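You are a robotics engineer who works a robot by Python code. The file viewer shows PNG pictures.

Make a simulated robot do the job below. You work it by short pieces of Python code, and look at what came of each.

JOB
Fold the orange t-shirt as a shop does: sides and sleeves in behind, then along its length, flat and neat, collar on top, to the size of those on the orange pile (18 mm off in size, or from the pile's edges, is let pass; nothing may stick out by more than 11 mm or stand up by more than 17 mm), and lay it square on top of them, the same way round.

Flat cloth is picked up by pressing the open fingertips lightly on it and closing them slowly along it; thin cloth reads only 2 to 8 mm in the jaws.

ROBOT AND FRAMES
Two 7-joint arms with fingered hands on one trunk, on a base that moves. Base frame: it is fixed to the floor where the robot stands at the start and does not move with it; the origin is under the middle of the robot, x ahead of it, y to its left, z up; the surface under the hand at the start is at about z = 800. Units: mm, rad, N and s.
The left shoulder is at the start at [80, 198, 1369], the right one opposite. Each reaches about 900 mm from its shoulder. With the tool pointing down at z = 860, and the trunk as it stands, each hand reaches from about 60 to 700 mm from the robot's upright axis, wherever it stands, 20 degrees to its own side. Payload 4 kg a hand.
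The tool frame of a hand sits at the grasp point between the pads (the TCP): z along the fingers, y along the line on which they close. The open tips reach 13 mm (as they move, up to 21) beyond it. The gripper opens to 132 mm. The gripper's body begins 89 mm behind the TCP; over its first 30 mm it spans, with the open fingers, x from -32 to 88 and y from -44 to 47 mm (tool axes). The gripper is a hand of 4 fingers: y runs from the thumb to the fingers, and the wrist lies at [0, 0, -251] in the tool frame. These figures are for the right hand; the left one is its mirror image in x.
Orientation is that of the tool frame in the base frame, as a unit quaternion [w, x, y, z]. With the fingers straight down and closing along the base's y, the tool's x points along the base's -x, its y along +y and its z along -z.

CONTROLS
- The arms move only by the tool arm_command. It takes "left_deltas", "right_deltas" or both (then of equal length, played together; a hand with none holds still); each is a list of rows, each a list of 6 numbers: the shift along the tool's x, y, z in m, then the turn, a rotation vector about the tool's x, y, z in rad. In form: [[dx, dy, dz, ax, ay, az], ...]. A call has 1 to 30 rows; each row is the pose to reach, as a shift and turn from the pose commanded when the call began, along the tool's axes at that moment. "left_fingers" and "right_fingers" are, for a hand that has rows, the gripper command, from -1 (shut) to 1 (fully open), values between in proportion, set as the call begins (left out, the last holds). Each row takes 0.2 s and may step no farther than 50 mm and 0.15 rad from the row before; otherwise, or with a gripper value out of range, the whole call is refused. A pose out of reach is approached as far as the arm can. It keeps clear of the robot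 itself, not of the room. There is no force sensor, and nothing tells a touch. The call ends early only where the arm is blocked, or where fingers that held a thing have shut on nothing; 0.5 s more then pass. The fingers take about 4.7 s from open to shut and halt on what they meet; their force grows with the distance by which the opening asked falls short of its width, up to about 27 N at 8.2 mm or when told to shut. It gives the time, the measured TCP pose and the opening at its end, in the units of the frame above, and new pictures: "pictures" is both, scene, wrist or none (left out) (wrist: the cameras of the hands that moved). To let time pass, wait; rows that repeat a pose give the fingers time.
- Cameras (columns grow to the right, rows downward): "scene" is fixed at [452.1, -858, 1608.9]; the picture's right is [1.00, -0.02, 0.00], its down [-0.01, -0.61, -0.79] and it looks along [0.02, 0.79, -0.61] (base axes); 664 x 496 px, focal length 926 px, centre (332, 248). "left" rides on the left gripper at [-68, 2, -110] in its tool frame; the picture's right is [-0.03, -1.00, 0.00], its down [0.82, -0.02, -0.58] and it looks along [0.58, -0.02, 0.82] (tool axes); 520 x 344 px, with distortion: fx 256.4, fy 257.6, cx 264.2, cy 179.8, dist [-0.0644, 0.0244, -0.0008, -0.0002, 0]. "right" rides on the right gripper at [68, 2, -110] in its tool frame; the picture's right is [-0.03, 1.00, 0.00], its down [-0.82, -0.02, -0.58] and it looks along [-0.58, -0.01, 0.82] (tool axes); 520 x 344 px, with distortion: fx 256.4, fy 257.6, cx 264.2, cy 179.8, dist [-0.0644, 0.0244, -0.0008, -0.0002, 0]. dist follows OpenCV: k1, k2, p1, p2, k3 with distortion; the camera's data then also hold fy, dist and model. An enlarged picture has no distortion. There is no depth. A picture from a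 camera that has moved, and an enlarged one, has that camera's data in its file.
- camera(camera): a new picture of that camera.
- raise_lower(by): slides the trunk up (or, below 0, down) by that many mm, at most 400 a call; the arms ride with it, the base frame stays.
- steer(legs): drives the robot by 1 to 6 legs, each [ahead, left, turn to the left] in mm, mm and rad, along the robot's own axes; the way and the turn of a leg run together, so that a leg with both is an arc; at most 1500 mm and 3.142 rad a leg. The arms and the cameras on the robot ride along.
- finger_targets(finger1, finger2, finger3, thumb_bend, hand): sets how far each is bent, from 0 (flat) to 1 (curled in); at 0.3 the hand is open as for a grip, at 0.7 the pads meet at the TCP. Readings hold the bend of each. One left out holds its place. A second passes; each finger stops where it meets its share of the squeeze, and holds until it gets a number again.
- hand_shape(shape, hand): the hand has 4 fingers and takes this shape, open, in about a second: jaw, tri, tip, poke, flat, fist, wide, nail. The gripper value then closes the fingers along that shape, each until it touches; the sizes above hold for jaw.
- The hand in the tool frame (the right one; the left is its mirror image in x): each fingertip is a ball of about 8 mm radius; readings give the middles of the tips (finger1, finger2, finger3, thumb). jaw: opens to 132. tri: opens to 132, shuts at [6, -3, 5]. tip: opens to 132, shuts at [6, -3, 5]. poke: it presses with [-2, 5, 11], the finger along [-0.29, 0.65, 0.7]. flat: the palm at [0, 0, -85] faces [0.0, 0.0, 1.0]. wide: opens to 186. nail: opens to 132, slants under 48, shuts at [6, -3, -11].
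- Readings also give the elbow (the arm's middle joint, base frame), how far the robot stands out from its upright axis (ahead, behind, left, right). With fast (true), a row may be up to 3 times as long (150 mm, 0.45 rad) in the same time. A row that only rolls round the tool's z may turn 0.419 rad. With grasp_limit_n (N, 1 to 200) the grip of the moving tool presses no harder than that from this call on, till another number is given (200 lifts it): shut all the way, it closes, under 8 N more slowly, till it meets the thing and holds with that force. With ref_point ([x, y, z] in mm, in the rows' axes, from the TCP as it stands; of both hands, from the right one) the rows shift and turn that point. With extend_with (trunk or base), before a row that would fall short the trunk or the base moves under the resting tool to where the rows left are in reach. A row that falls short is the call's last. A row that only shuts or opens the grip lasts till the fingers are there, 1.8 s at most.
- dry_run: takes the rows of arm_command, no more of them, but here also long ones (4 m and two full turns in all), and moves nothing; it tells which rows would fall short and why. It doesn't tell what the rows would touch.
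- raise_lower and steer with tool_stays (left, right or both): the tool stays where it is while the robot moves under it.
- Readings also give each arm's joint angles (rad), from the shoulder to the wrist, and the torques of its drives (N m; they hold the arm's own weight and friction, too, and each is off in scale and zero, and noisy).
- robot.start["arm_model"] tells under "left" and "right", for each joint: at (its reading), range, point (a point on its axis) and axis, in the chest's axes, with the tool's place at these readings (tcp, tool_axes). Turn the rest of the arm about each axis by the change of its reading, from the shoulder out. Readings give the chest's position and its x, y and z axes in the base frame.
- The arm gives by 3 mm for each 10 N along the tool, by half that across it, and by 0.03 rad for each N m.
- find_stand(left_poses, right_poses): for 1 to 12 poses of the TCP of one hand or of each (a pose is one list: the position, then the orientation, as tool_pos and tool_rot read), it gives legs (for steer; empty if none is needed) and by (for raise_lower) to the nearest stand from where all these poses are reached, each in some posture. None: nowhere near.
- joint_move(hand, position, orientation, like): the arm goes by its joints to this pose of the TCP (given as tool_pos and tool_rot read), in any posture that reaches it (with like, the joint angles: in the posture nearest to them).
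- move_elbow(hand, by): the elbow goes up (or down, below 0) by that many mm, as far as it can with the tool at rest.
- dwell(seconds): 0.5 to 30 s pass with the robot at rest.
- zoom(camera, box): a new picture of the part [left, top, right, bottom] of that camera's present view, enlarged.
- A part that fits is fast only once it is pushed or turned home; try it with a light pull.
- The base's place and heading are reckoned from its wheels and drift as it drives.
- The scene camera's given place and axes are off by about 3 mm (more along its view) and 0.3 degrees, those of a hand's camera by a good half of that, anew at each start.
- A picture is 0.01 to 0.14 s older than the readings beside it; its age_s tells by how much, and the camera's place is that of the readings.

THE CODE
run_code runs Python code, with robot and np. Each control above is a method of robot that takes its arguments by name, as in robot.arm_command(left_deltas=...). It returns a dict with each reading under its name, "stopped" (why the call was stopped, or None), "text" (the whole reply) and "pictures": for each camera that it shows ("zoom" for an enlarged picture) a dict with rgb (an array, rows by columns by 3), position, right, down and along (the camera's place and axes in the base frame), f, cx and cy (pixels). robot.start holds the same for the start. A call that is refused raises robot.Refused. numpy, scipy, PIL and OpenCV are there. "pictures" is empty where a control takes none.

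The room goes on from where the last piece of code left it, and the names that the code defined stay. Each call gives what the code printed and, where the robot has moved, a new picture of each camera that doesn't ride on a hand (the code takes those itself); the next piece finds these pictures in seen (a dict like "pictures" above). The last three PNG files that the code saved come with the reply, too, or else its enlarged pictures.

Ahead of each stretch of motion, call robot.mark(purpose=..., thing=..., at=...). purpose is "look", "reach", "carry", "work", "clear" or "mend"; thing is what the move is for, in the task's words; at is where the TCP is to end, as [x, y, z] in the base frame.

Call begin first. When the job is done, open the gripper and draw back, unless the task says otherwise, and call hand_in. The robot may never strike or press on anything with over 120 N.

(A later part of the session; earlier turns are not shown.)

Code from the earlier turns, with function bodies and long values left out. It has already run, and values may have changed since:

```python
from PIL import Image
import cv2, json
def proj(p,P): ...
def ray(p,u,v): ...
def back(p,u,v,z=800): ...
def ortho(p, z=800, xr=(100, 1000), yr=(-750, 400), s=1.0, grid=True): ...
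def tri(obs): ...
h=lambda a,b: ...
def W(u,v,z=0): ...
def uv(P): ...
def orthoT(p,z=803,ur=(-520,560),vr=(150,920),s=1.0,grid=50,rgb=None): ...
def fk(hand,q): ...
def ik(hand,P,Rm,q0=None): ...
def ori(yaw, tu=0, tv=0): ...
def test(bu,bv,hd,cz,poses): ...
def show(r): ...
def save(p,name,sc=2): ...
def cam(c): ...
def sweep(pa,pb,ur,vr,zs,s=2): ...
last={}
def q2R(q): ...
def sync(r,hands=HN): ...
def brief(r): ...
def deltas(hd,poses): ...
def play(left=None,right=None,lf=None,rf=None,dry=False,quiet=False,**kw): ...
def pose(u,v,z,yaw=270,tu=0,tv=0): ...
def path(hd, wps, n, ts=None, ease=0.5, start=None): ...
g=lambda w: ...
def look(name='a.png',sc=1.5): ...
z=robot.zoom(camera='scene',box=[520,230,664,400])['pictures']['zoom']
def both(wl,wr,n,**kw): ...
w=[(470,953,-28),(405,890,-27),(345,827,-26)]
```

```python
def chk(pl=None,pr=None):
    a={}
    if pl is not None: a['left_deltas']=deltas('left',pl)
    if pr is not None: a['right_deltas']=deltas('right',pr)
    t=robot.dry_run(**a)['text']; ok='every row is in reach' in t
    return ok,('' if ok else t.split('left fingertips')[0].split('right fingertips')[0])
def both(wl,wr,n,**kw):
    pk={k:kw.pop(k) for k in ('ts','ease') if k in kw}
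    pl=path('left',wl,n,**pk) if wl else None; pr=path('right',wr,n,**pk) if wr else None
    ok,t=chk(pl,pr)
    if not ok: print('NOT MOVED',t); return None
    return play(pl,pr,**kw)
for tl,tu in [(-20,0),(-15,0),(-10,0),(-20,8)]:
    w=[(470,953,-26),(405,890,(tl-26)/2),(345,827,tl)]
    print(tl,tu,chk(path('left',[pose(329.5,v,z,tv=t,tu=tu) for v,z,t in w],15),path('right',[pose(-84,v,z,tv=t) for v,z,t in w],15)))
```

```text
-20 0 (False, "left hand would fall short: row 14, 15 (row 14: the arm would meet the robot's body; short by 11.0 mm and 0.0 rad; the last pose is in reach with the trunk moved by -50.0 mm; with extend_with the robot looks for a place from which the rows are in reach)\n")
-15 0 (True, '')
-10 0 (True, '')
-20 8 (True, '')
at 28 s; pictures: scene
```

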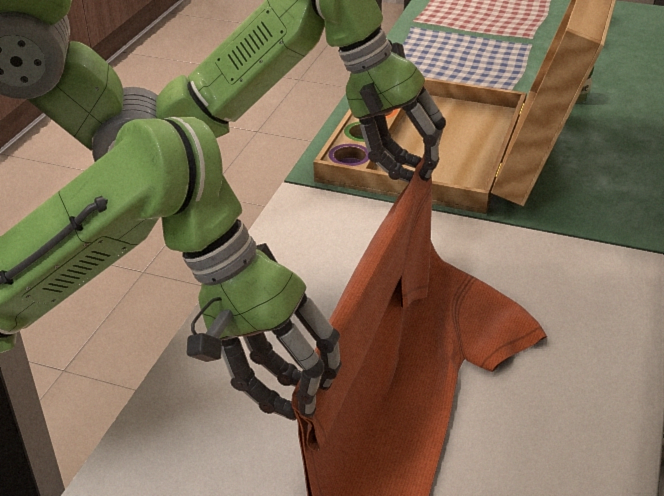

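```python
r=both([pose(329.5,468,953,tv=-25),pose(329.5,402,890,tv=-19),pose(329.5,341,824,tv=-13)],
       [pose(-84,467,953,tv=-26),pose(-84,401,890,tv=-23),pose(-84,340,825,tv=-20)],15,ease=.5)
L9,R9=look(); S9=cam('scene')
Image.fromarray(orthoT(S9,808,(-150,480),(240,760),1.8)).save('b.png')
```

```text
STOPPED clock: 30.9
left_tool_pos: [441.8, 188.9, 837.1]
left_tool_rot: [0.072, -0.568, 0.814, -0.1]
left_grip_width: 0.0
left_shape: jaw
left_bend: [0.67, 0.69, 0.7, 0.7]
left_fingertips: [[-17.9, 13.5, 5.9], [18.8, 10.1, 5.2], [18.0, -7.0, 6.2], [-17.4, -5.3, 5.5]]
left_joint angles: [0.564, -0.74, 0.668, 1.986, 2.564, 2.129, -1.388]
left_joint torques: [0.67, 1.6, 8.18, 6.43, 0.01, -0.08, -0.03]
left_elbow: [101.0, 110.0, 1012.0]
right_tool_pos: [299.4, -200.1, 838.1]
right_tool_rot: [0.102, -0.564, 0.806, -0.149]
right_grip_width: 0.0
right_shape: jaw
right_bend: [0.67, 0.69, 0.71, 0.7]
right_fing
t 30.9 stopped stopped in row 15 (left hand): the arm was blocked (arm near the robot's body); the commanded pose is now the measured one chest [63.6, -34.9, 1306.1]
left uvz [328.6 350.5 837.1] err [-0.9  9.5 13.1] rot [-0.02   0.004 -0.003] w 0.0 tips [[-17.9, 13.5, 5.9], [18.8, 10.1, 5.2], [18.0, -7.0, 6.2], [-17.4, -5.3, 5.5]] 
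   q [0.564, -0.74, 0.668, 1.986, 2.564, 2.129, -1.388] tq [0.67, 1.6, 8.18, 6.43, 0.01, -0.08, -0.03]
right uvz [-85.6 349.8 838.1] err [-1.6  9.8 13.1] rot [-0.014 -0.004 -0.001] w 0.0 tips [[18.1, 14.3, 4.4], [-18.4, 10.3, 5.7], [-18.0, -5.8, 5.5], [18.2, -3.2, 4.4]] 
   q [-0.799, -1.025, 0.686, 2.107, 2.253, 1.878, 0.297] tq [0.19, -2.66, 6.16, 7.27, -0.52, -0.28, -0.05]
at 31 s; pictures: scene, a.png, b.png
```

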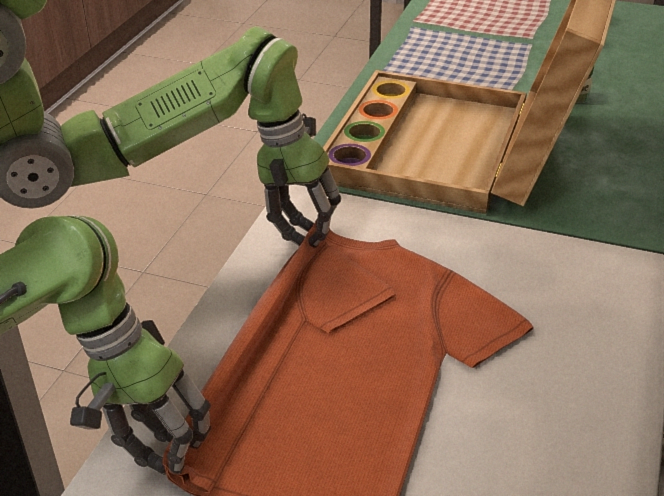

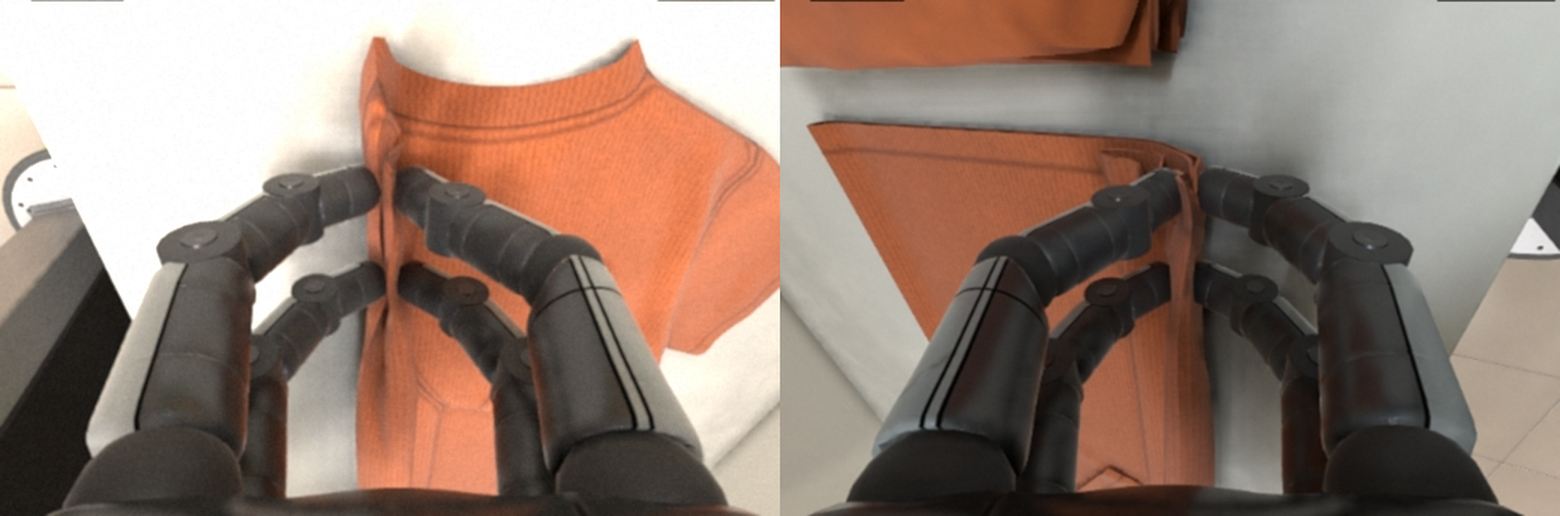

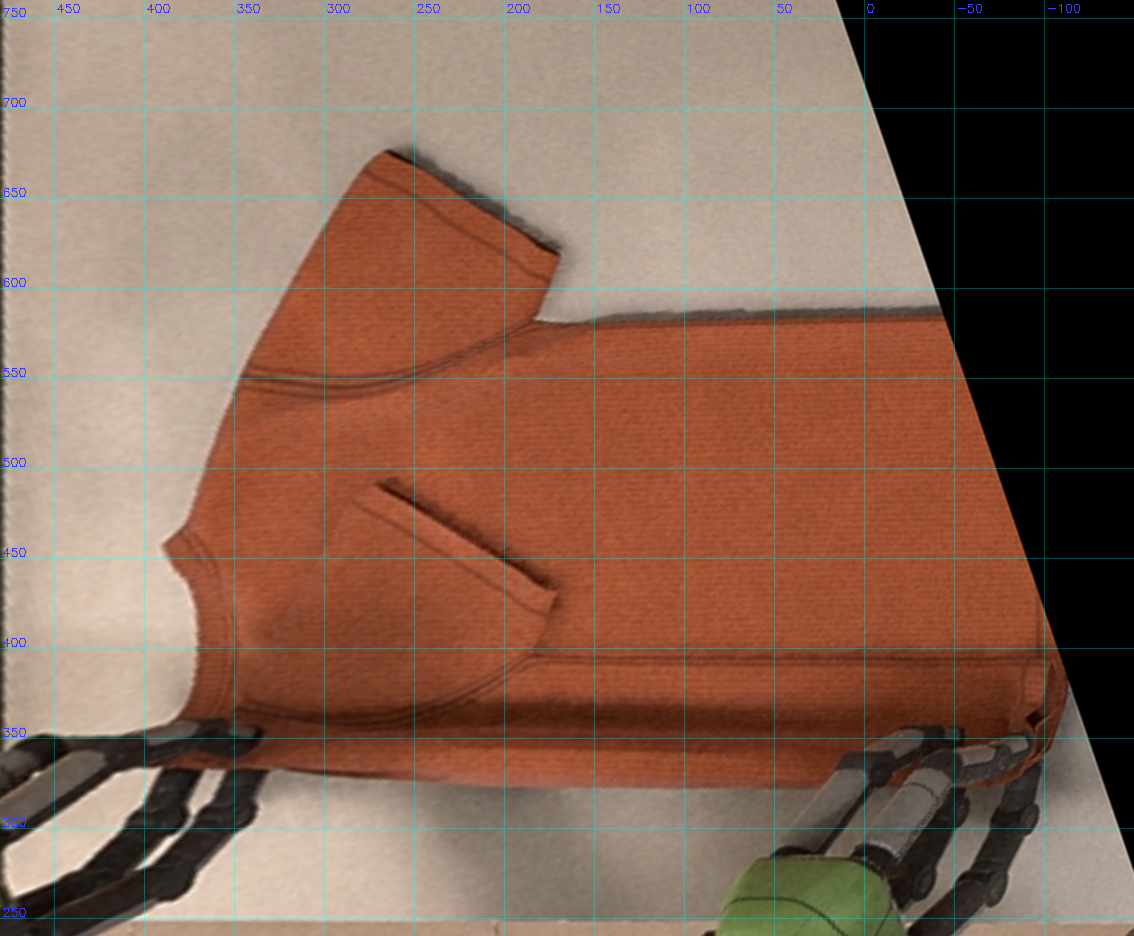

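```python
sync(last)
r=both([pose(329,334,826,tv=0)],[pose(-85,333,827,tv=-14)],5,ease=.8)
robot.mark(purpose='clear',thing='orange t-shirt',at=W(-85,322,880).round().tolist())
r=both([pose(329,327,828,tv=2),pose(329,322,834,tv=3),pose(329,326,880,tv=3)],[pose(-85,326,829,tv=-12),pose(-85,321,835,tv=-10),pose(-85,325,880,tv=-8)],10,ts=[.35,.65,1],ease=.3,lf=g(32),rf=g(32))
L10,R10=look(); S10=cam('scene')
Image.fromarray(orthoT(S10,808,(-150,480),(240,760),1.8)).save('b.png')
```

```text
t 33.5 stopped None chest [63.6, -35.0, 1306.6]
left uvz [329.5 334.5 825.2] err [ 0.5  0.5 -0.8] rot [-0.006  0.001 -0.002] w 0.0 tips [[-17.9, 13.5, 5.9], [18.8, 10.1, 5.2], [17.9, -7.0, 4.9], [-17.8, -3.9, 6.4]] 
   q [0.454, -0.707, 0.817, 1.777, 2.229, 2.407, -1.494] tq [0.52, 2.44, 9.05, 6.57, -0.14, -0.13, -0.06]
right uvz [-84.9 333.2 827. ] err [0.1 0.2 0. ] rot [-0.002 -0.001 -0.001] w 0.0 tips [[18.1, 14.3, 4.4], [-18.4, 10.3, 5.7], [-18.0, -5.8, 5.5], [18.2, -3.2, 4.4]] 
   q [-0.738, -0.92, 0.571, 2.154, 2.286, 2.014, 0.164] tq [0.54, -2.04, 5.8, 7.11, -0.28, -0.32, -0.03]
NOT MOVED left hand would fall short: row 10 (row 10: the arm would meet the robot's body; short by 4.0 mm and 0.0 rad; the last pose is in reach with the trunk moved by 50.0 mm; with extend_with the robot looks for a place from which the rows are in reach)
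at 34 s; pictures: scene, a.png, b.png
```

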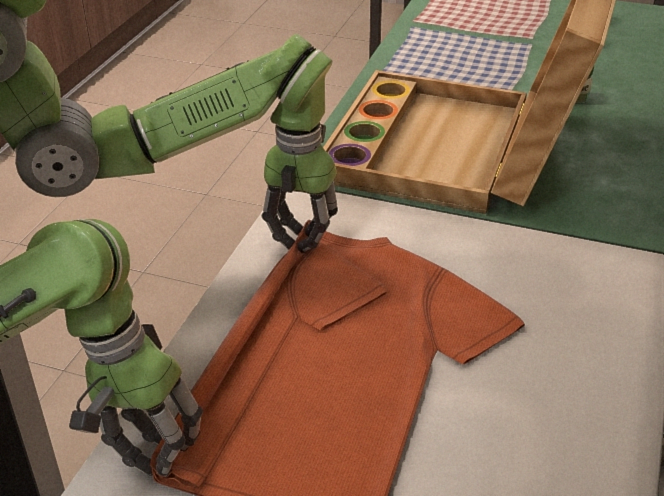

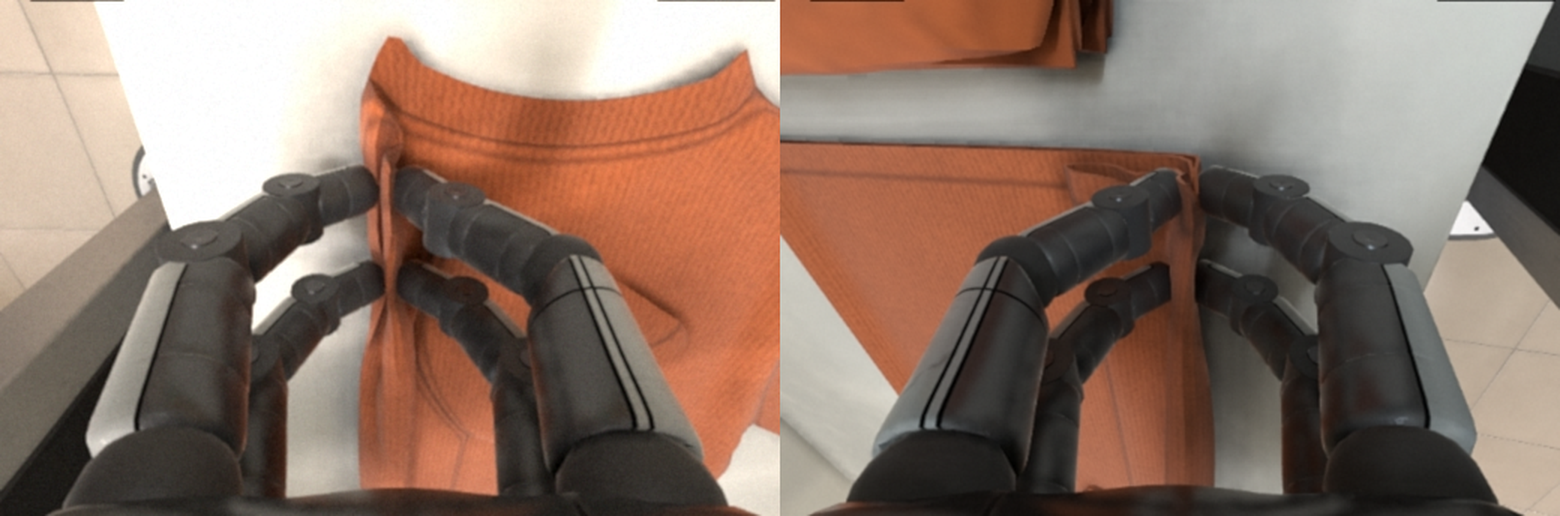

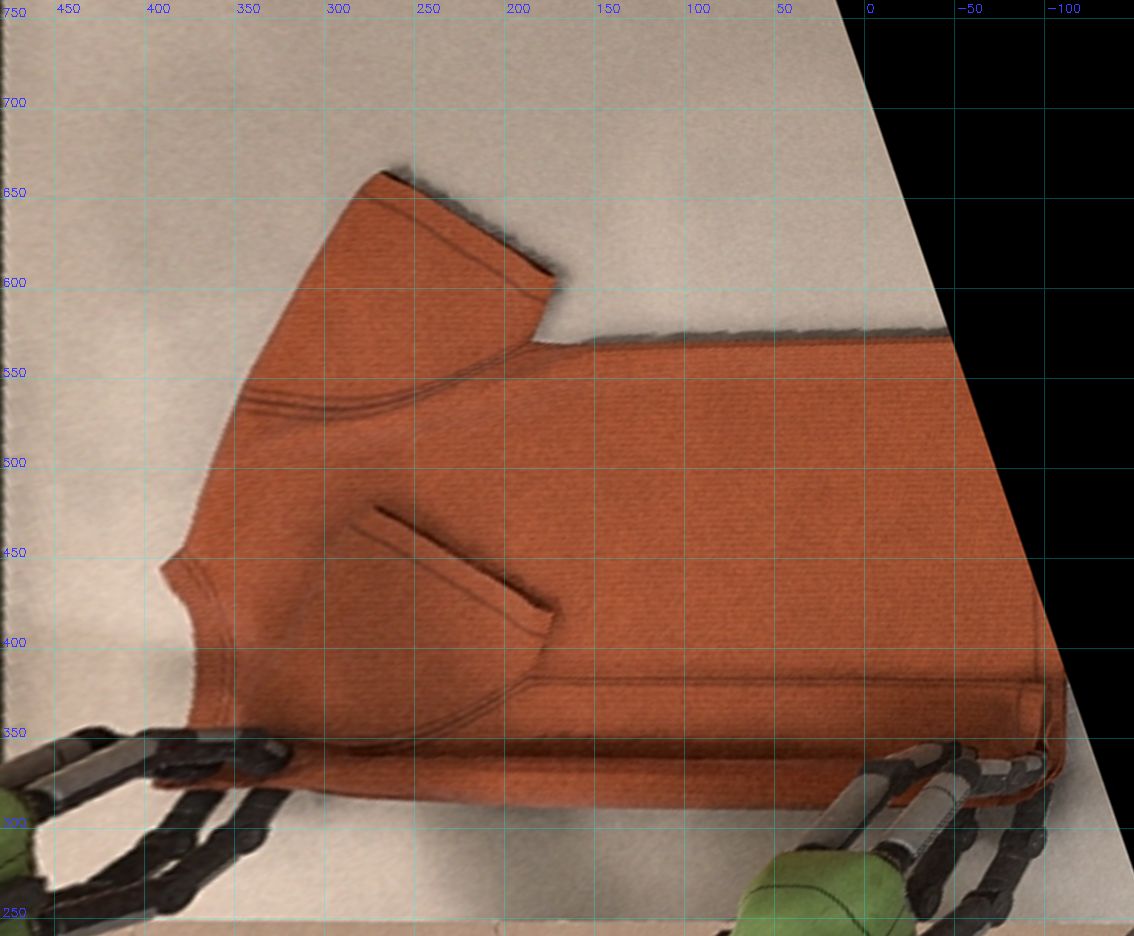

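```python
r=both([pose(329,326,827,tv=4),pose(329,319,833,tv=7),pose(329,324,868,tv=8)],[pose(-85,325,829,tv=-11),pose(-85,318,835,tv=-8),pose(-85,323,870,tv=-5)],10,ts=[.35,.65,1],ease=.3,lf=g(32),rf=g(32))
L10,R10=look(); S10=cam('scene')
Image.fromarray(orthoT(S10,808,(-150,480),(240,760),1.8)).save('b.png')
```

```text
NOT MOVED left hand would fall short: row 9, 10 (row 9: the arm would meet the robot's body; short by 11.0 mm and 0.0 rad; the last pose is in reach with the trunk moved by 50.0 mm; with extend_with the robot looks for a place from which the rows are in reach)
at 34 s; pictures: scene, a.png, b.png
```

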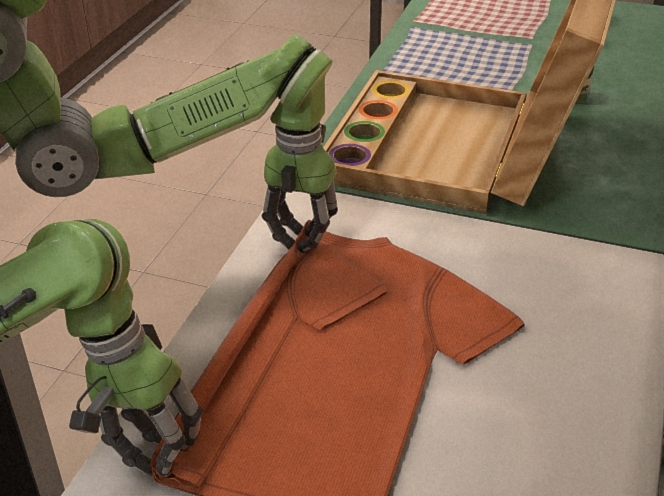

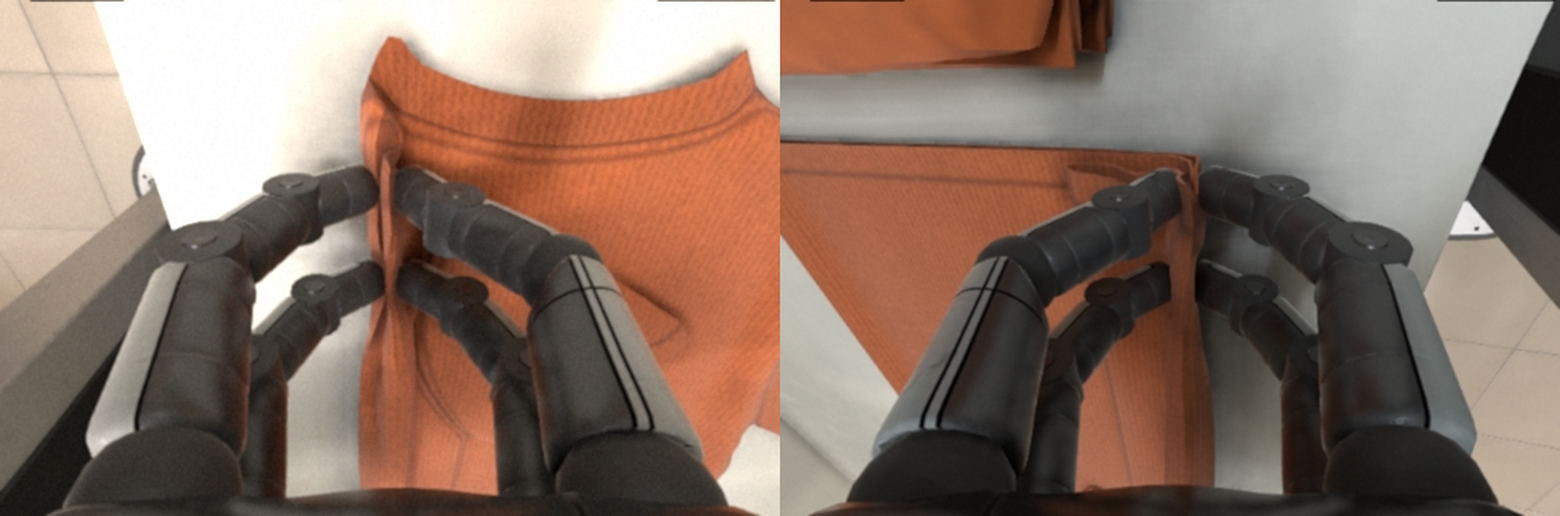

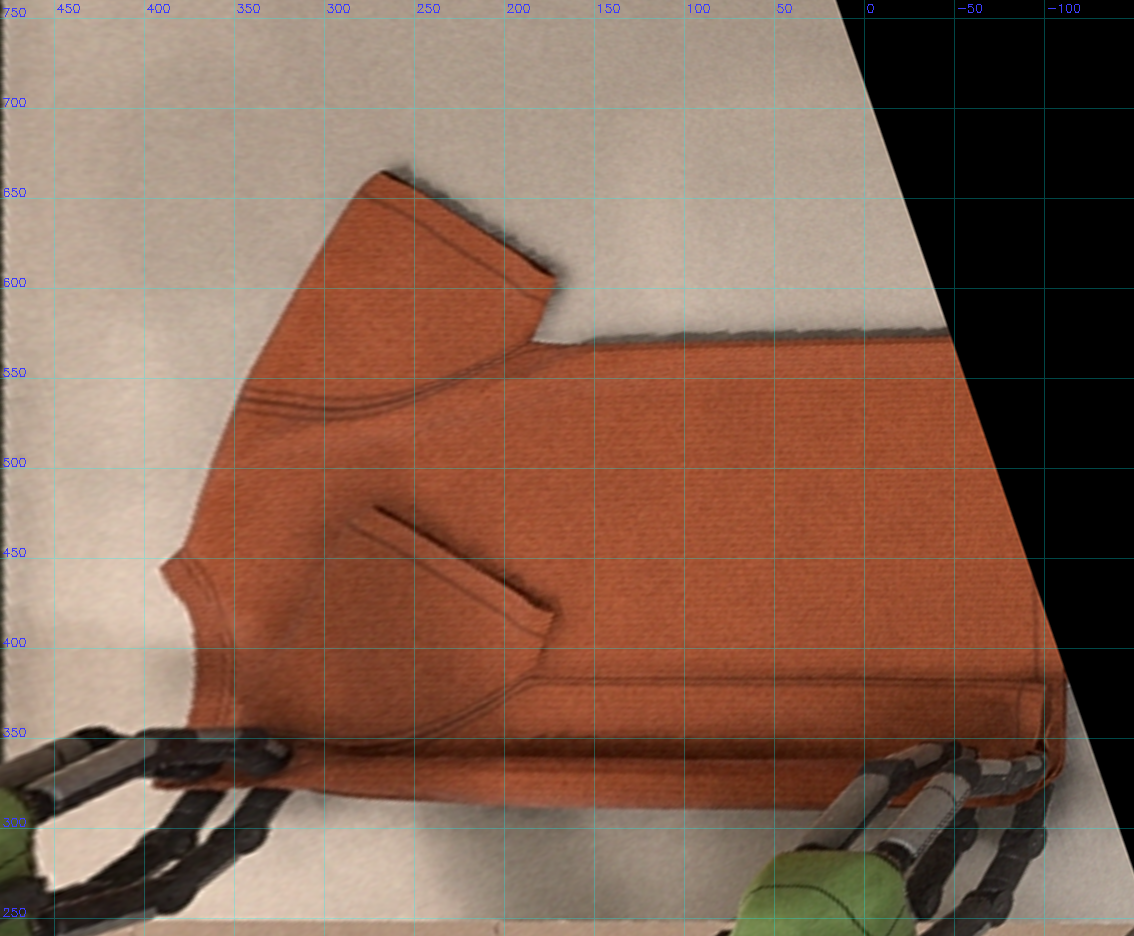

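```python
for tv,tu,vend in [(0,0,326),(-4,0,326),(0,8,326),(-5,8,326),(-5,12,326),(0,0,345),(-6,0,345)]:
    pl=path('left',[pose(329,327,828,tv=tv/3,tu=tu/3),pose(329,321,834,tv=tv*2/3,tu=tu*2/3),pose(329,vend,872,tv=tv,tu=tu)],10,ts=[.35,.65,1],ease=.3)
    ok,t=chk(pl); print(tv,tu,vend,ok,t[:110])
```

```text
0 0 326 True 
-4 0 326 True 
0 8 326 False left hand would fall short: row 9, 10 (row 9: the arm would meet the robot's body; short by 11.0 mm and 0.017 
-5 8 326 True 
-5 12 326 False left hand would fall short: row 10 (row 10: the arm would meet the robot's body; short by 10.0 mm and 0.017 ra
0 0 345 True 
-6 0 345 True
at 34 s; pictures: scene
```

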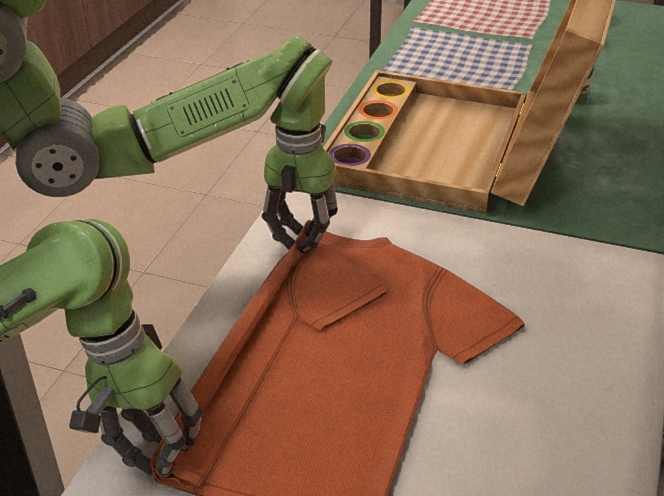

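```python
r=both([pose(329,327,827,tv=0),pose(329,321,833,tv=-1),pose(329,330,872,tv=-3)],[pose(-85,325,829,tv=-11),pose(-85,319,835,tv=-8),pose(-85,328,872,tv=-5)],10,ts=[.35,.65,1],ease=.3,lf=g(32),rf=g(32))
L10,R10=look(); S10=cam('scene')
Image.fromarray(orthoT(S10,808,(-150,480),(240,760),1.8)).save('b.png')
```

```text
t 36.4 stopped None chest [63.6, -34.9, 1305.6]
left uvz [329.9 329.9 870.9] err [ 0.9 -0.1 -1.1] rot [ 0.004  0.    -0.004] w 33.0 tips [[-18.1, 24.0, 4.7], [18.4, 24.2, 5.0], [18.5, -24.2, 5.1], [-18.4, -24.0, 4.4]] 
   q [0.492, -0.764, 0.902, 1.878, 2.107, 2.602, -1.672] tq [0.46, 2.32, 9.0, 6.17, 0.04, 0.03, -0.02]
right uvz [-84.3 328.2 872.1] err [0.7 0.2 0.1] rot [0.003 0.002 0.002] w 33.6 tips [[17.6, 23.8, 5.4], [-18.0, 24.9, 4.9], [-18.0, -24.4, 5.3], [19.1, -24.3, 4.9]] 
   q [-0.583, -0.941, 0.81, 2.107, 2.131, 2.459, -0.267] tq [-0.3, -0.65, 6.99, 7.02, -0.07, -0.22, 0.02]
at 36 s; pictures: scene, a.png, b.png
```

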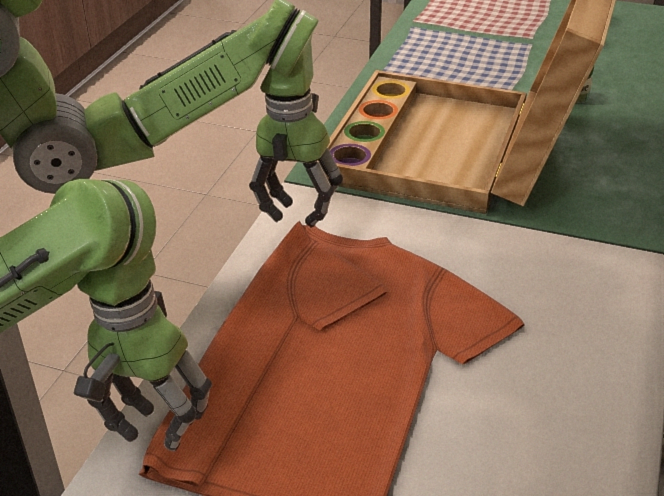

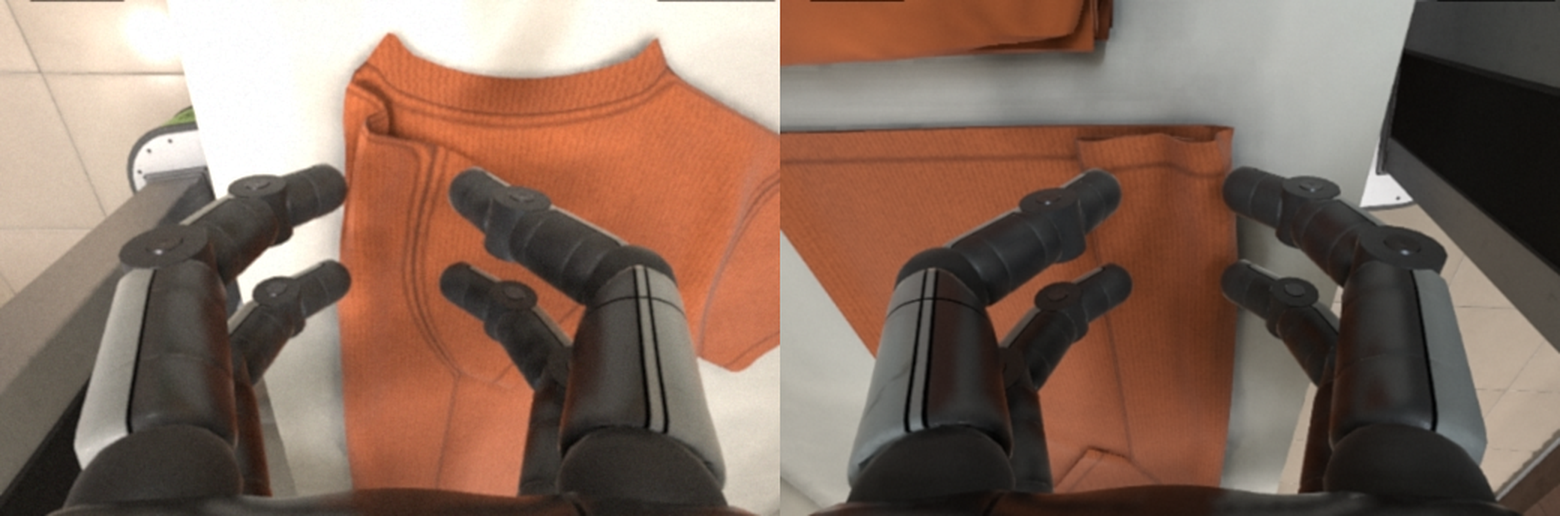

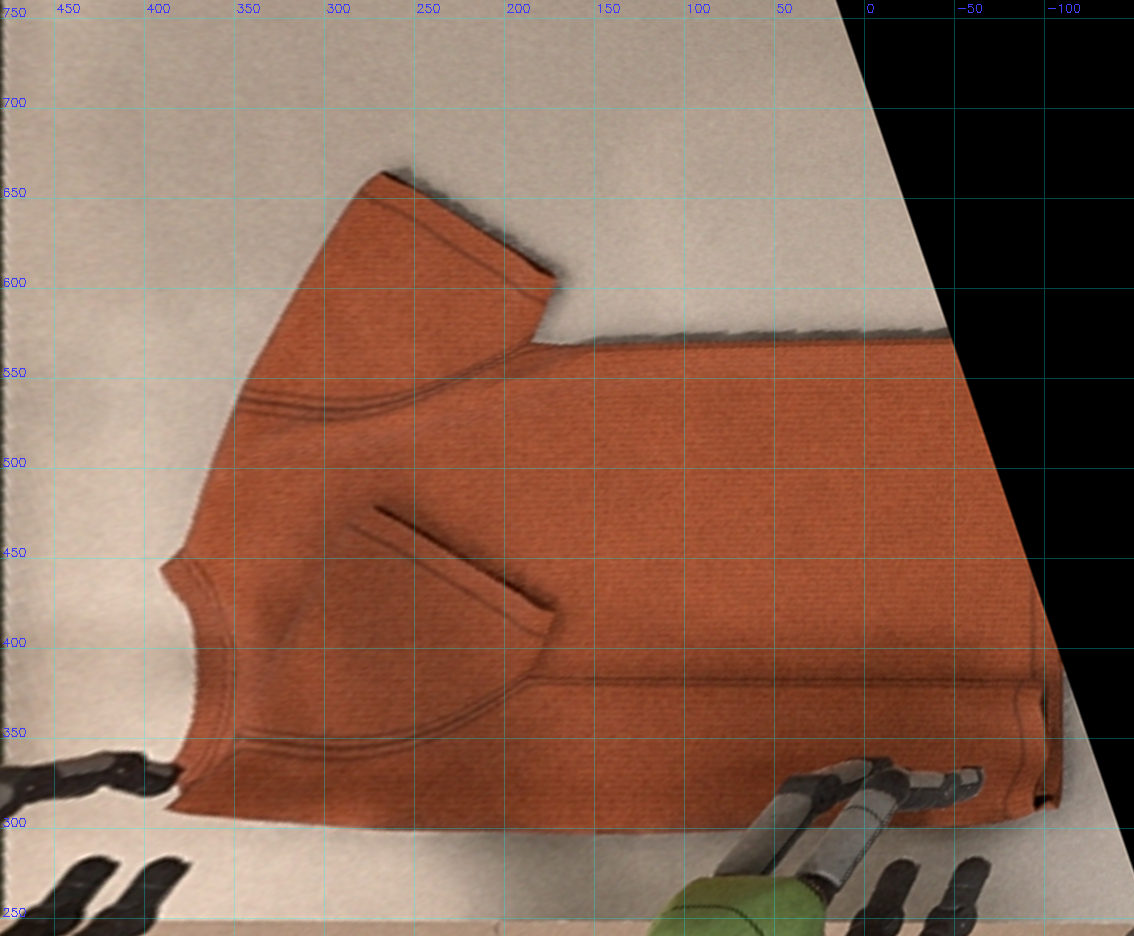

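```python
def zm(c,box): return robot.zoom(camera=c,box=box)['pictures']['zoom']
za=zm('left',[190,10,330,130]); zb=zm('right',[170,50,330,150]); zc=zm('scene',[260,205,370,285]); zd=zm('scene',[125,420,235,496])
Image.fromarray(np.hstack([za['rgb'],zb['rgb']])).resize((1560,520),Image.LANCZOS).save('a.png')
Image.fromarray(np.hstack([zc['rgb'],zd['rgb']])).save('b.png')
Image.fromarray(np.hstack([orthoT(L10,808,(150,420),(260,560),2.6),orthoT(R10,808,(-170,100),(260,560),2.6)])).save('c.png')
```

```text
at 36 s; pictures: a.png, b.png, c.png
```

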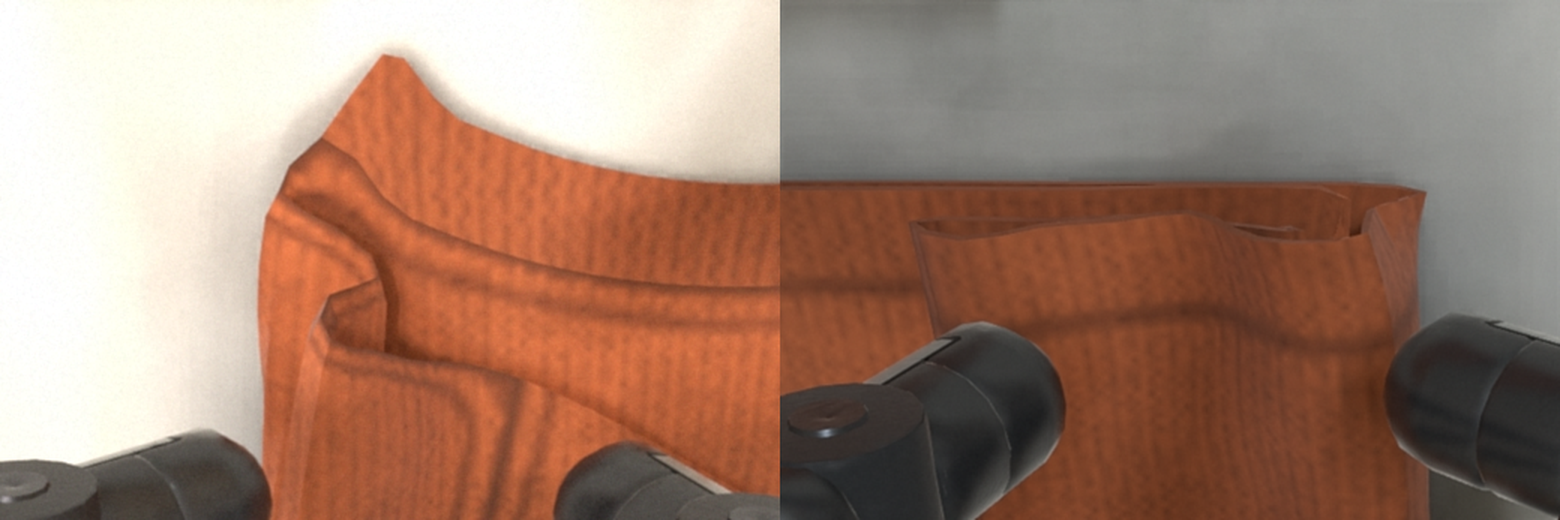

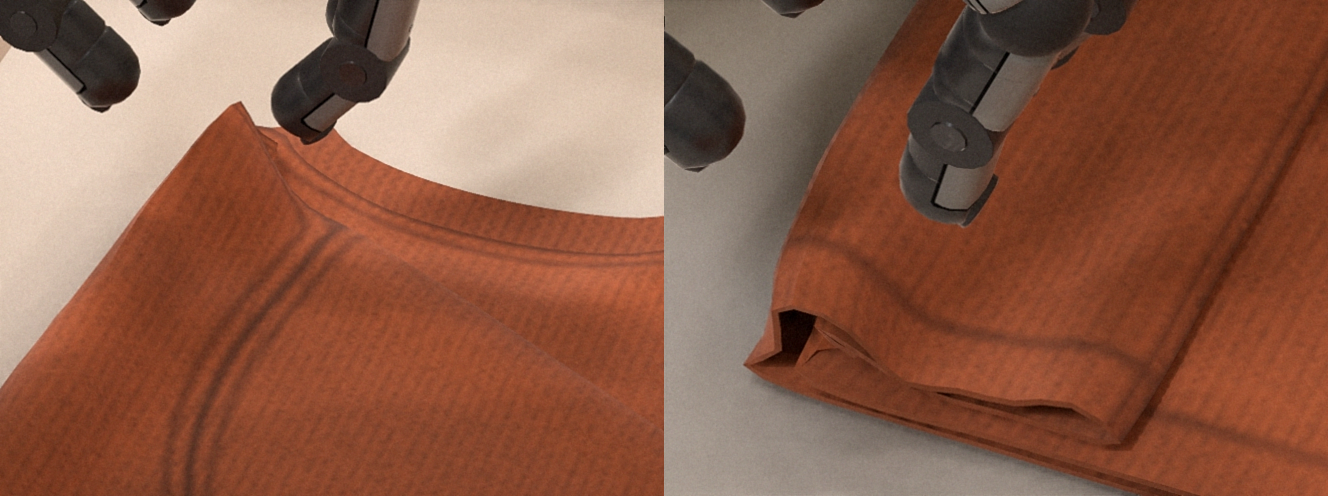

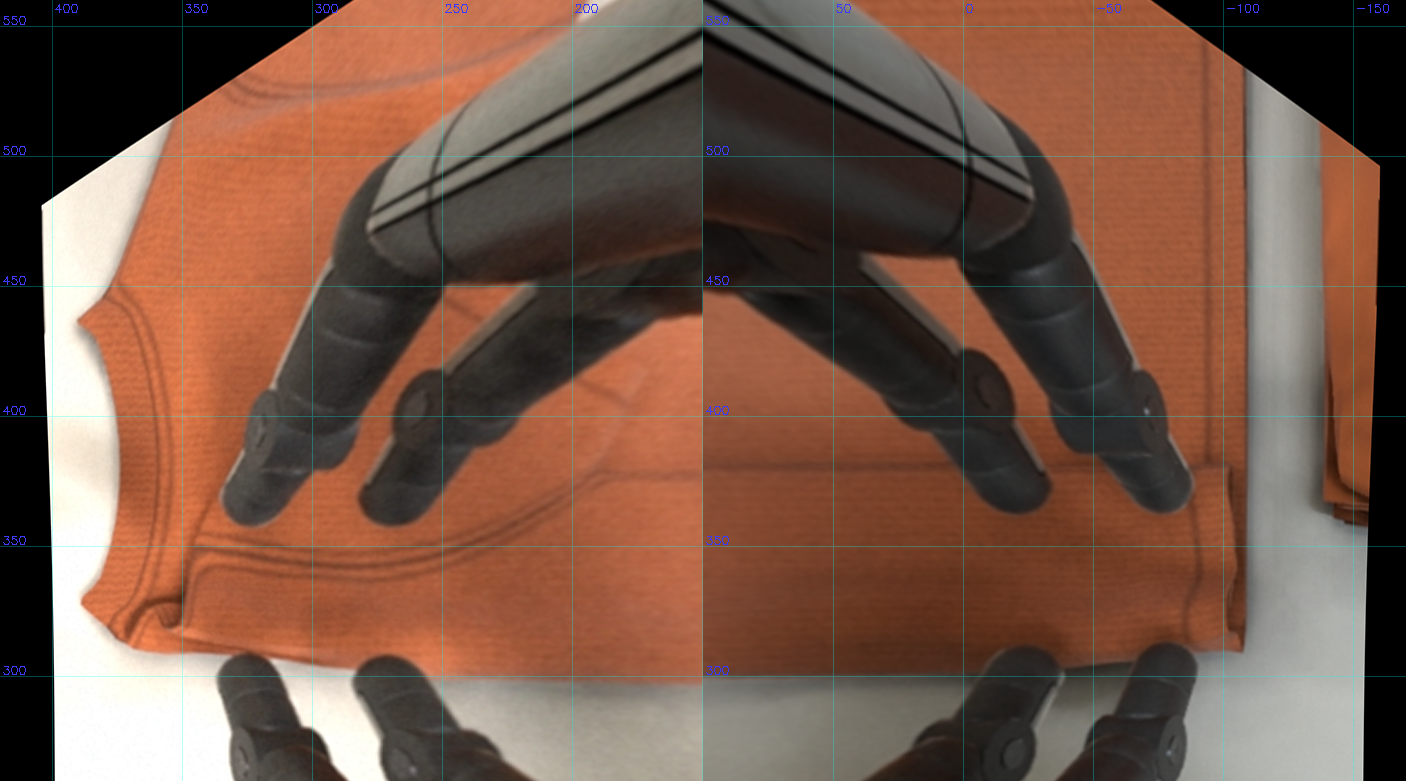

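```python
robot.mark(purpose='work',thing='orange t-shirt: smooth the first fold',at=W(328,337,818).round().tolist())
r=both([pose(328,356,845),pose(328,358,818.5)],[pose(-79,350,845),pose(-79,352,817.5)],6,ease=.8)
r=both([pose(328,336,818.5)],[pose(-79,330,817.5)],8,ease=0,lf=g(77),rf=g(77))
look('a.png')
r=both([pose(325,345,872,tv=-3)],[pose(-79,340,872,tv=-3)],4,ease=.7)
L11,R11=look('b.png'); S11=cam('scene')
za=zm('left',[150,10,310,140]); zb=zm('right',[200,40,360,160]); zc=zm('scene',[250,200,370,290]); zd=zm('scene',[115,415,235,496])
Image.fromarray(np.vstack([cv2.resize(np.hstack([za['rgb'],zb['rgb']]),(1328,440)),np.hstack([zc['rgb'],zd['rgb']])])).save('c.png')
```

```text
t 38.1 stopped None chest [63.5, -34.7, 1305.7]
left uvz [328.8 358.  818.2] err [ 0.8  0.  -0.3] rot [ 0.     0.003 -0.002] w 33.0 tips [[-18.1, 24.0, 4.7], [18.4, 24.2, 5.0], [18.5, -24.2, 5.1], [-18.4, -24.0, 4.4]] 
   q [0.4, -0.576, 0.712, 1.77, 2.194, 2.449, -1.471] tq [0.66, 2.79, 8.43, 6.34, 0.05, -0.05, -0.02]
right uvz [-78.2 352.3 818.2] err [0.8 0.3 0.7] rot [0.    0.003 0.001] w 33.7 tips [[17.9, 22.4, 5.4], [-18.3, 23.7, 4.6], [-18.0, -24.4, 5.3], [19.1, -24.3, 4.9]] 
   q [-0.466, -0.771, 0.721, 1.915, 2.255, 2.372, -0.3] tq [0.37, 0.38, 7.13, 5.75, -0.12, -0.2, -0.04]
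t 40.2 stopped None chest [63.7, -35.0, 1305.6]
left uvz [328.3 336.3 817.7] err [ 0.3  0.3 -0.8] rot [ 0.     0.003 -0.002] w 72.1 tips [[-17.6, 42.2, 5.1], [17.5, 45.1, 5.2], [17.8, -44.8, 5.3], [-17.9, -43.6, 5.5]] 
   q [0.443, -0.639, 0.709, 1.826, 2.208, 2.429, -1.499] tq [0.22, 2.44, 8.58, 5.76, -0.15, 0.08, -0.09]
right uvz [-78.  330.7 817.8] err [1.  0.7 0.3] rot [0.    0.003 0.001] w 79.5 tips [[18.5, 52.4, 5.0], [-18.1, 51.4, 4.1], [-18.2, -46.3, 5.1], [18.2, -45.5, 4.9]] 
   q [-0.529, -0.815, 0.688, 1.979, 2.271, 2.347, -0.222] tq [0.12, -0.38, 6.52, 6.51, 0.04, -0.12, 0.02]
t 41.8 stopped None chest [63.8, -34.9, 1305.6]
left uvz [326.  345.2 871. ] err [ 1.   0.2 -1. ] rot [-0.001 -0.001 -0.004] w 77.8 tips [[-18.4, 47.4, 5.5], [18.2, 46.6, 4.9], [17.9, -45.6, 5.2], [-18.4, -46.2, 4.7]] 
   q [0.445, -0.726, 0.901, 1.85, 2.1, 2.611, -1.632] tq [0.02, 2.84, 9.47, 6.34, -0.08, 0.09, -0.06]
right uvz [-78.2 340.6 871.9] err [ 0.8  0.6 -0.1] rot [ 0.001  0.003 -0.001] w 77.6 tips [[17.6, 46.1, 5.8], [-17.8, 47.2, 5.0], [-18.2, -46.3, 5.1], [18.2, -45.5, 4.9]] 
   q [-0.536, -0.908, 0.881, 2.012, 2.105, 2.527, -0.36] tq [-0.16, 0.28, 7.75, 6.76, -0.08, -0.16, 0.03]
at 42 s; pictures: scene, a.png, b.png, c.png
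```

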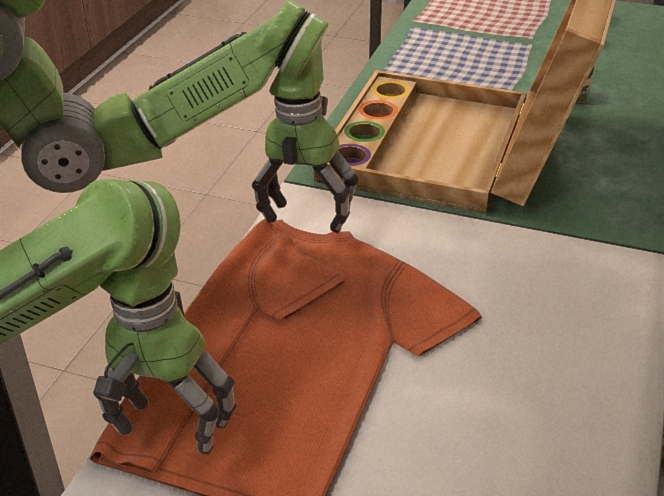

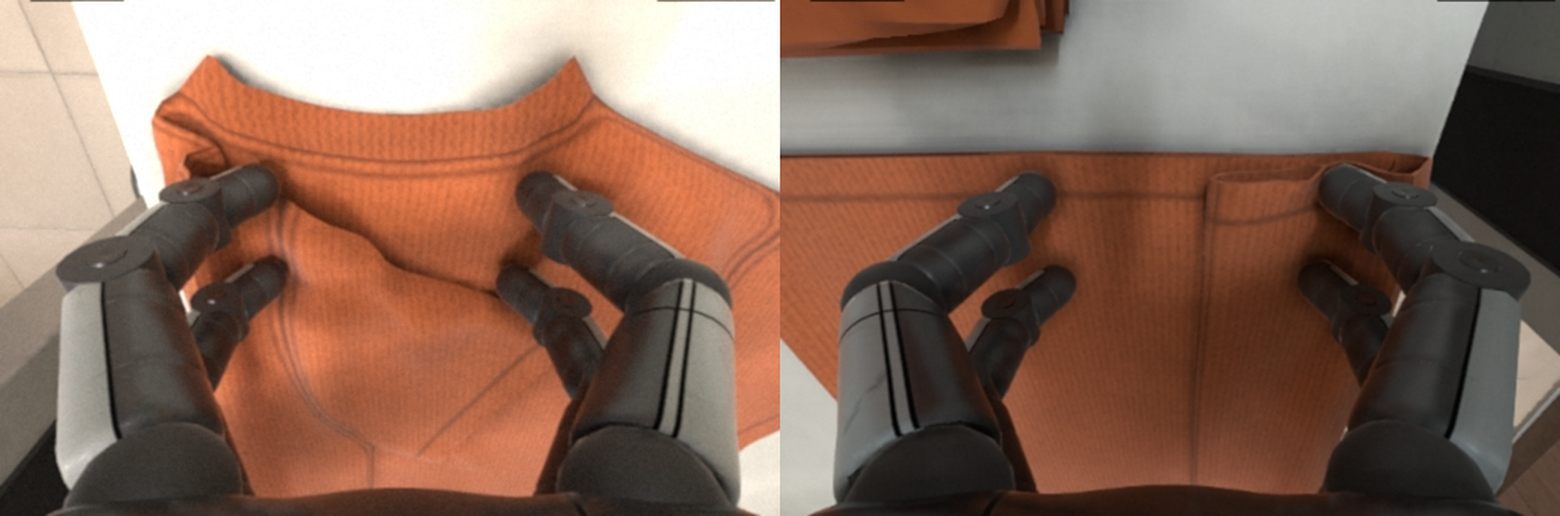

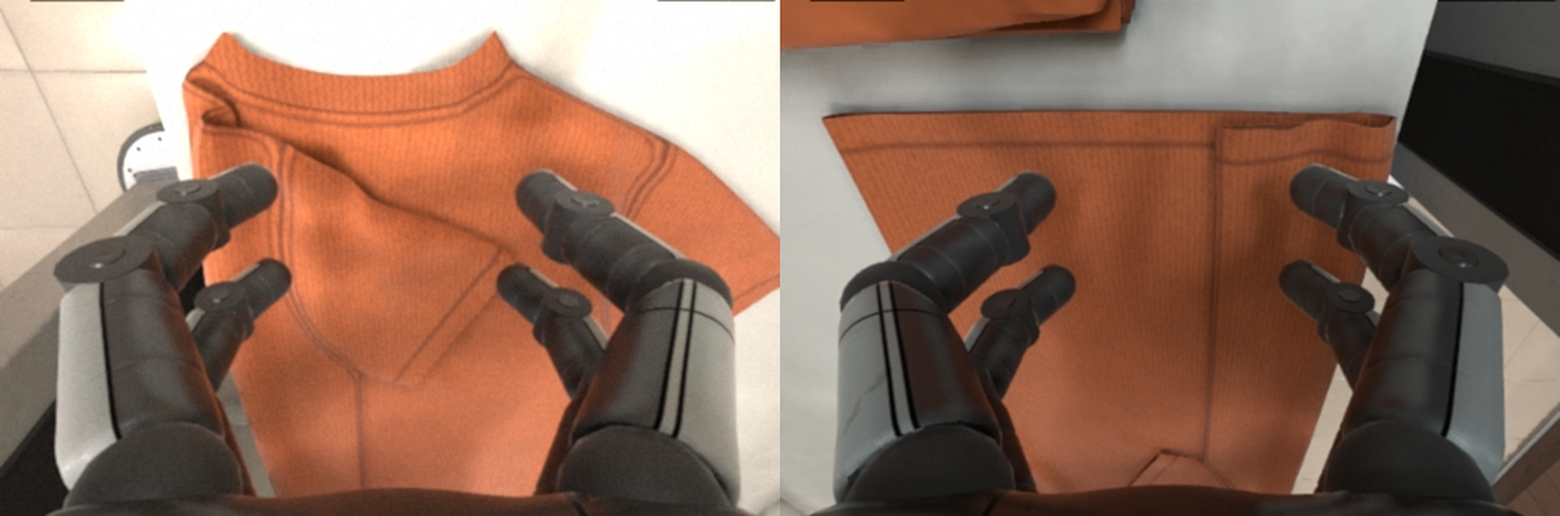

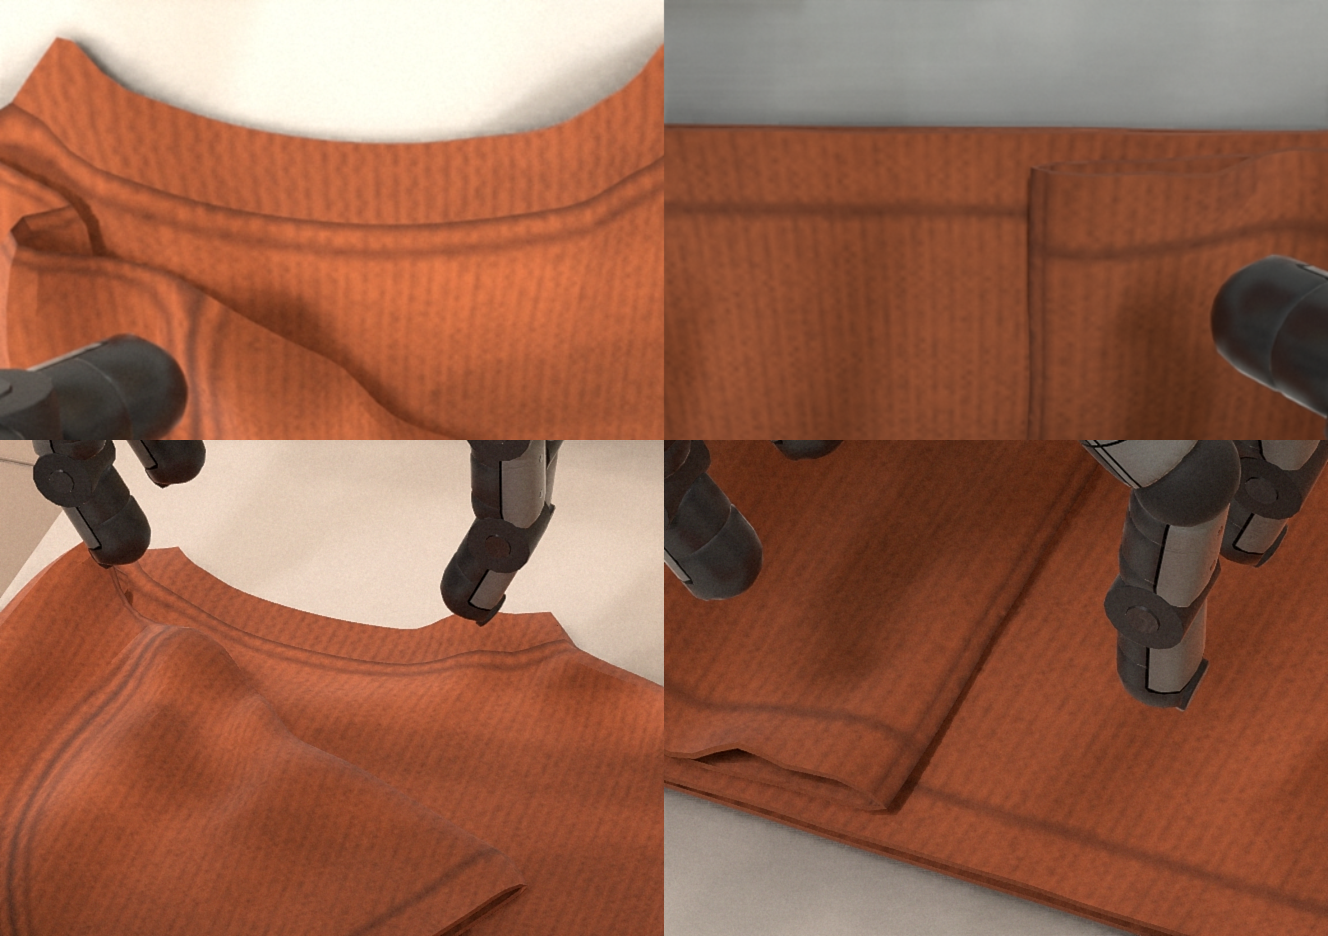

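```python
S11=cam('scene')
Image.fromarray(orthoT(S11,808,(-150,480),(200,720),1.8)).save('b.png')
za=zm('left',[90,15,210,115]); zb=zm('right',[330,45,440,125]); zc=zm('scene',[225,205,305,265]); zd=zm('scene',[75,425,165,492])
Image.fromarray(np.vstack([cv2.resize(np.hstack([za['rgb'],zb['rgb']]),(1328,440)),np.hstack([zc['rgb'],zd['rgb']])])).save('c.png')
Image.fromarray(np.hstack([orthoT(L11,806,(150,420),(230,560),2.4),orthoT(R11,806,(-170,100),(230,560),2.4)])).save('a.png')
```

```text
at 42 s; pictures: b.png, c.png, a.png
```

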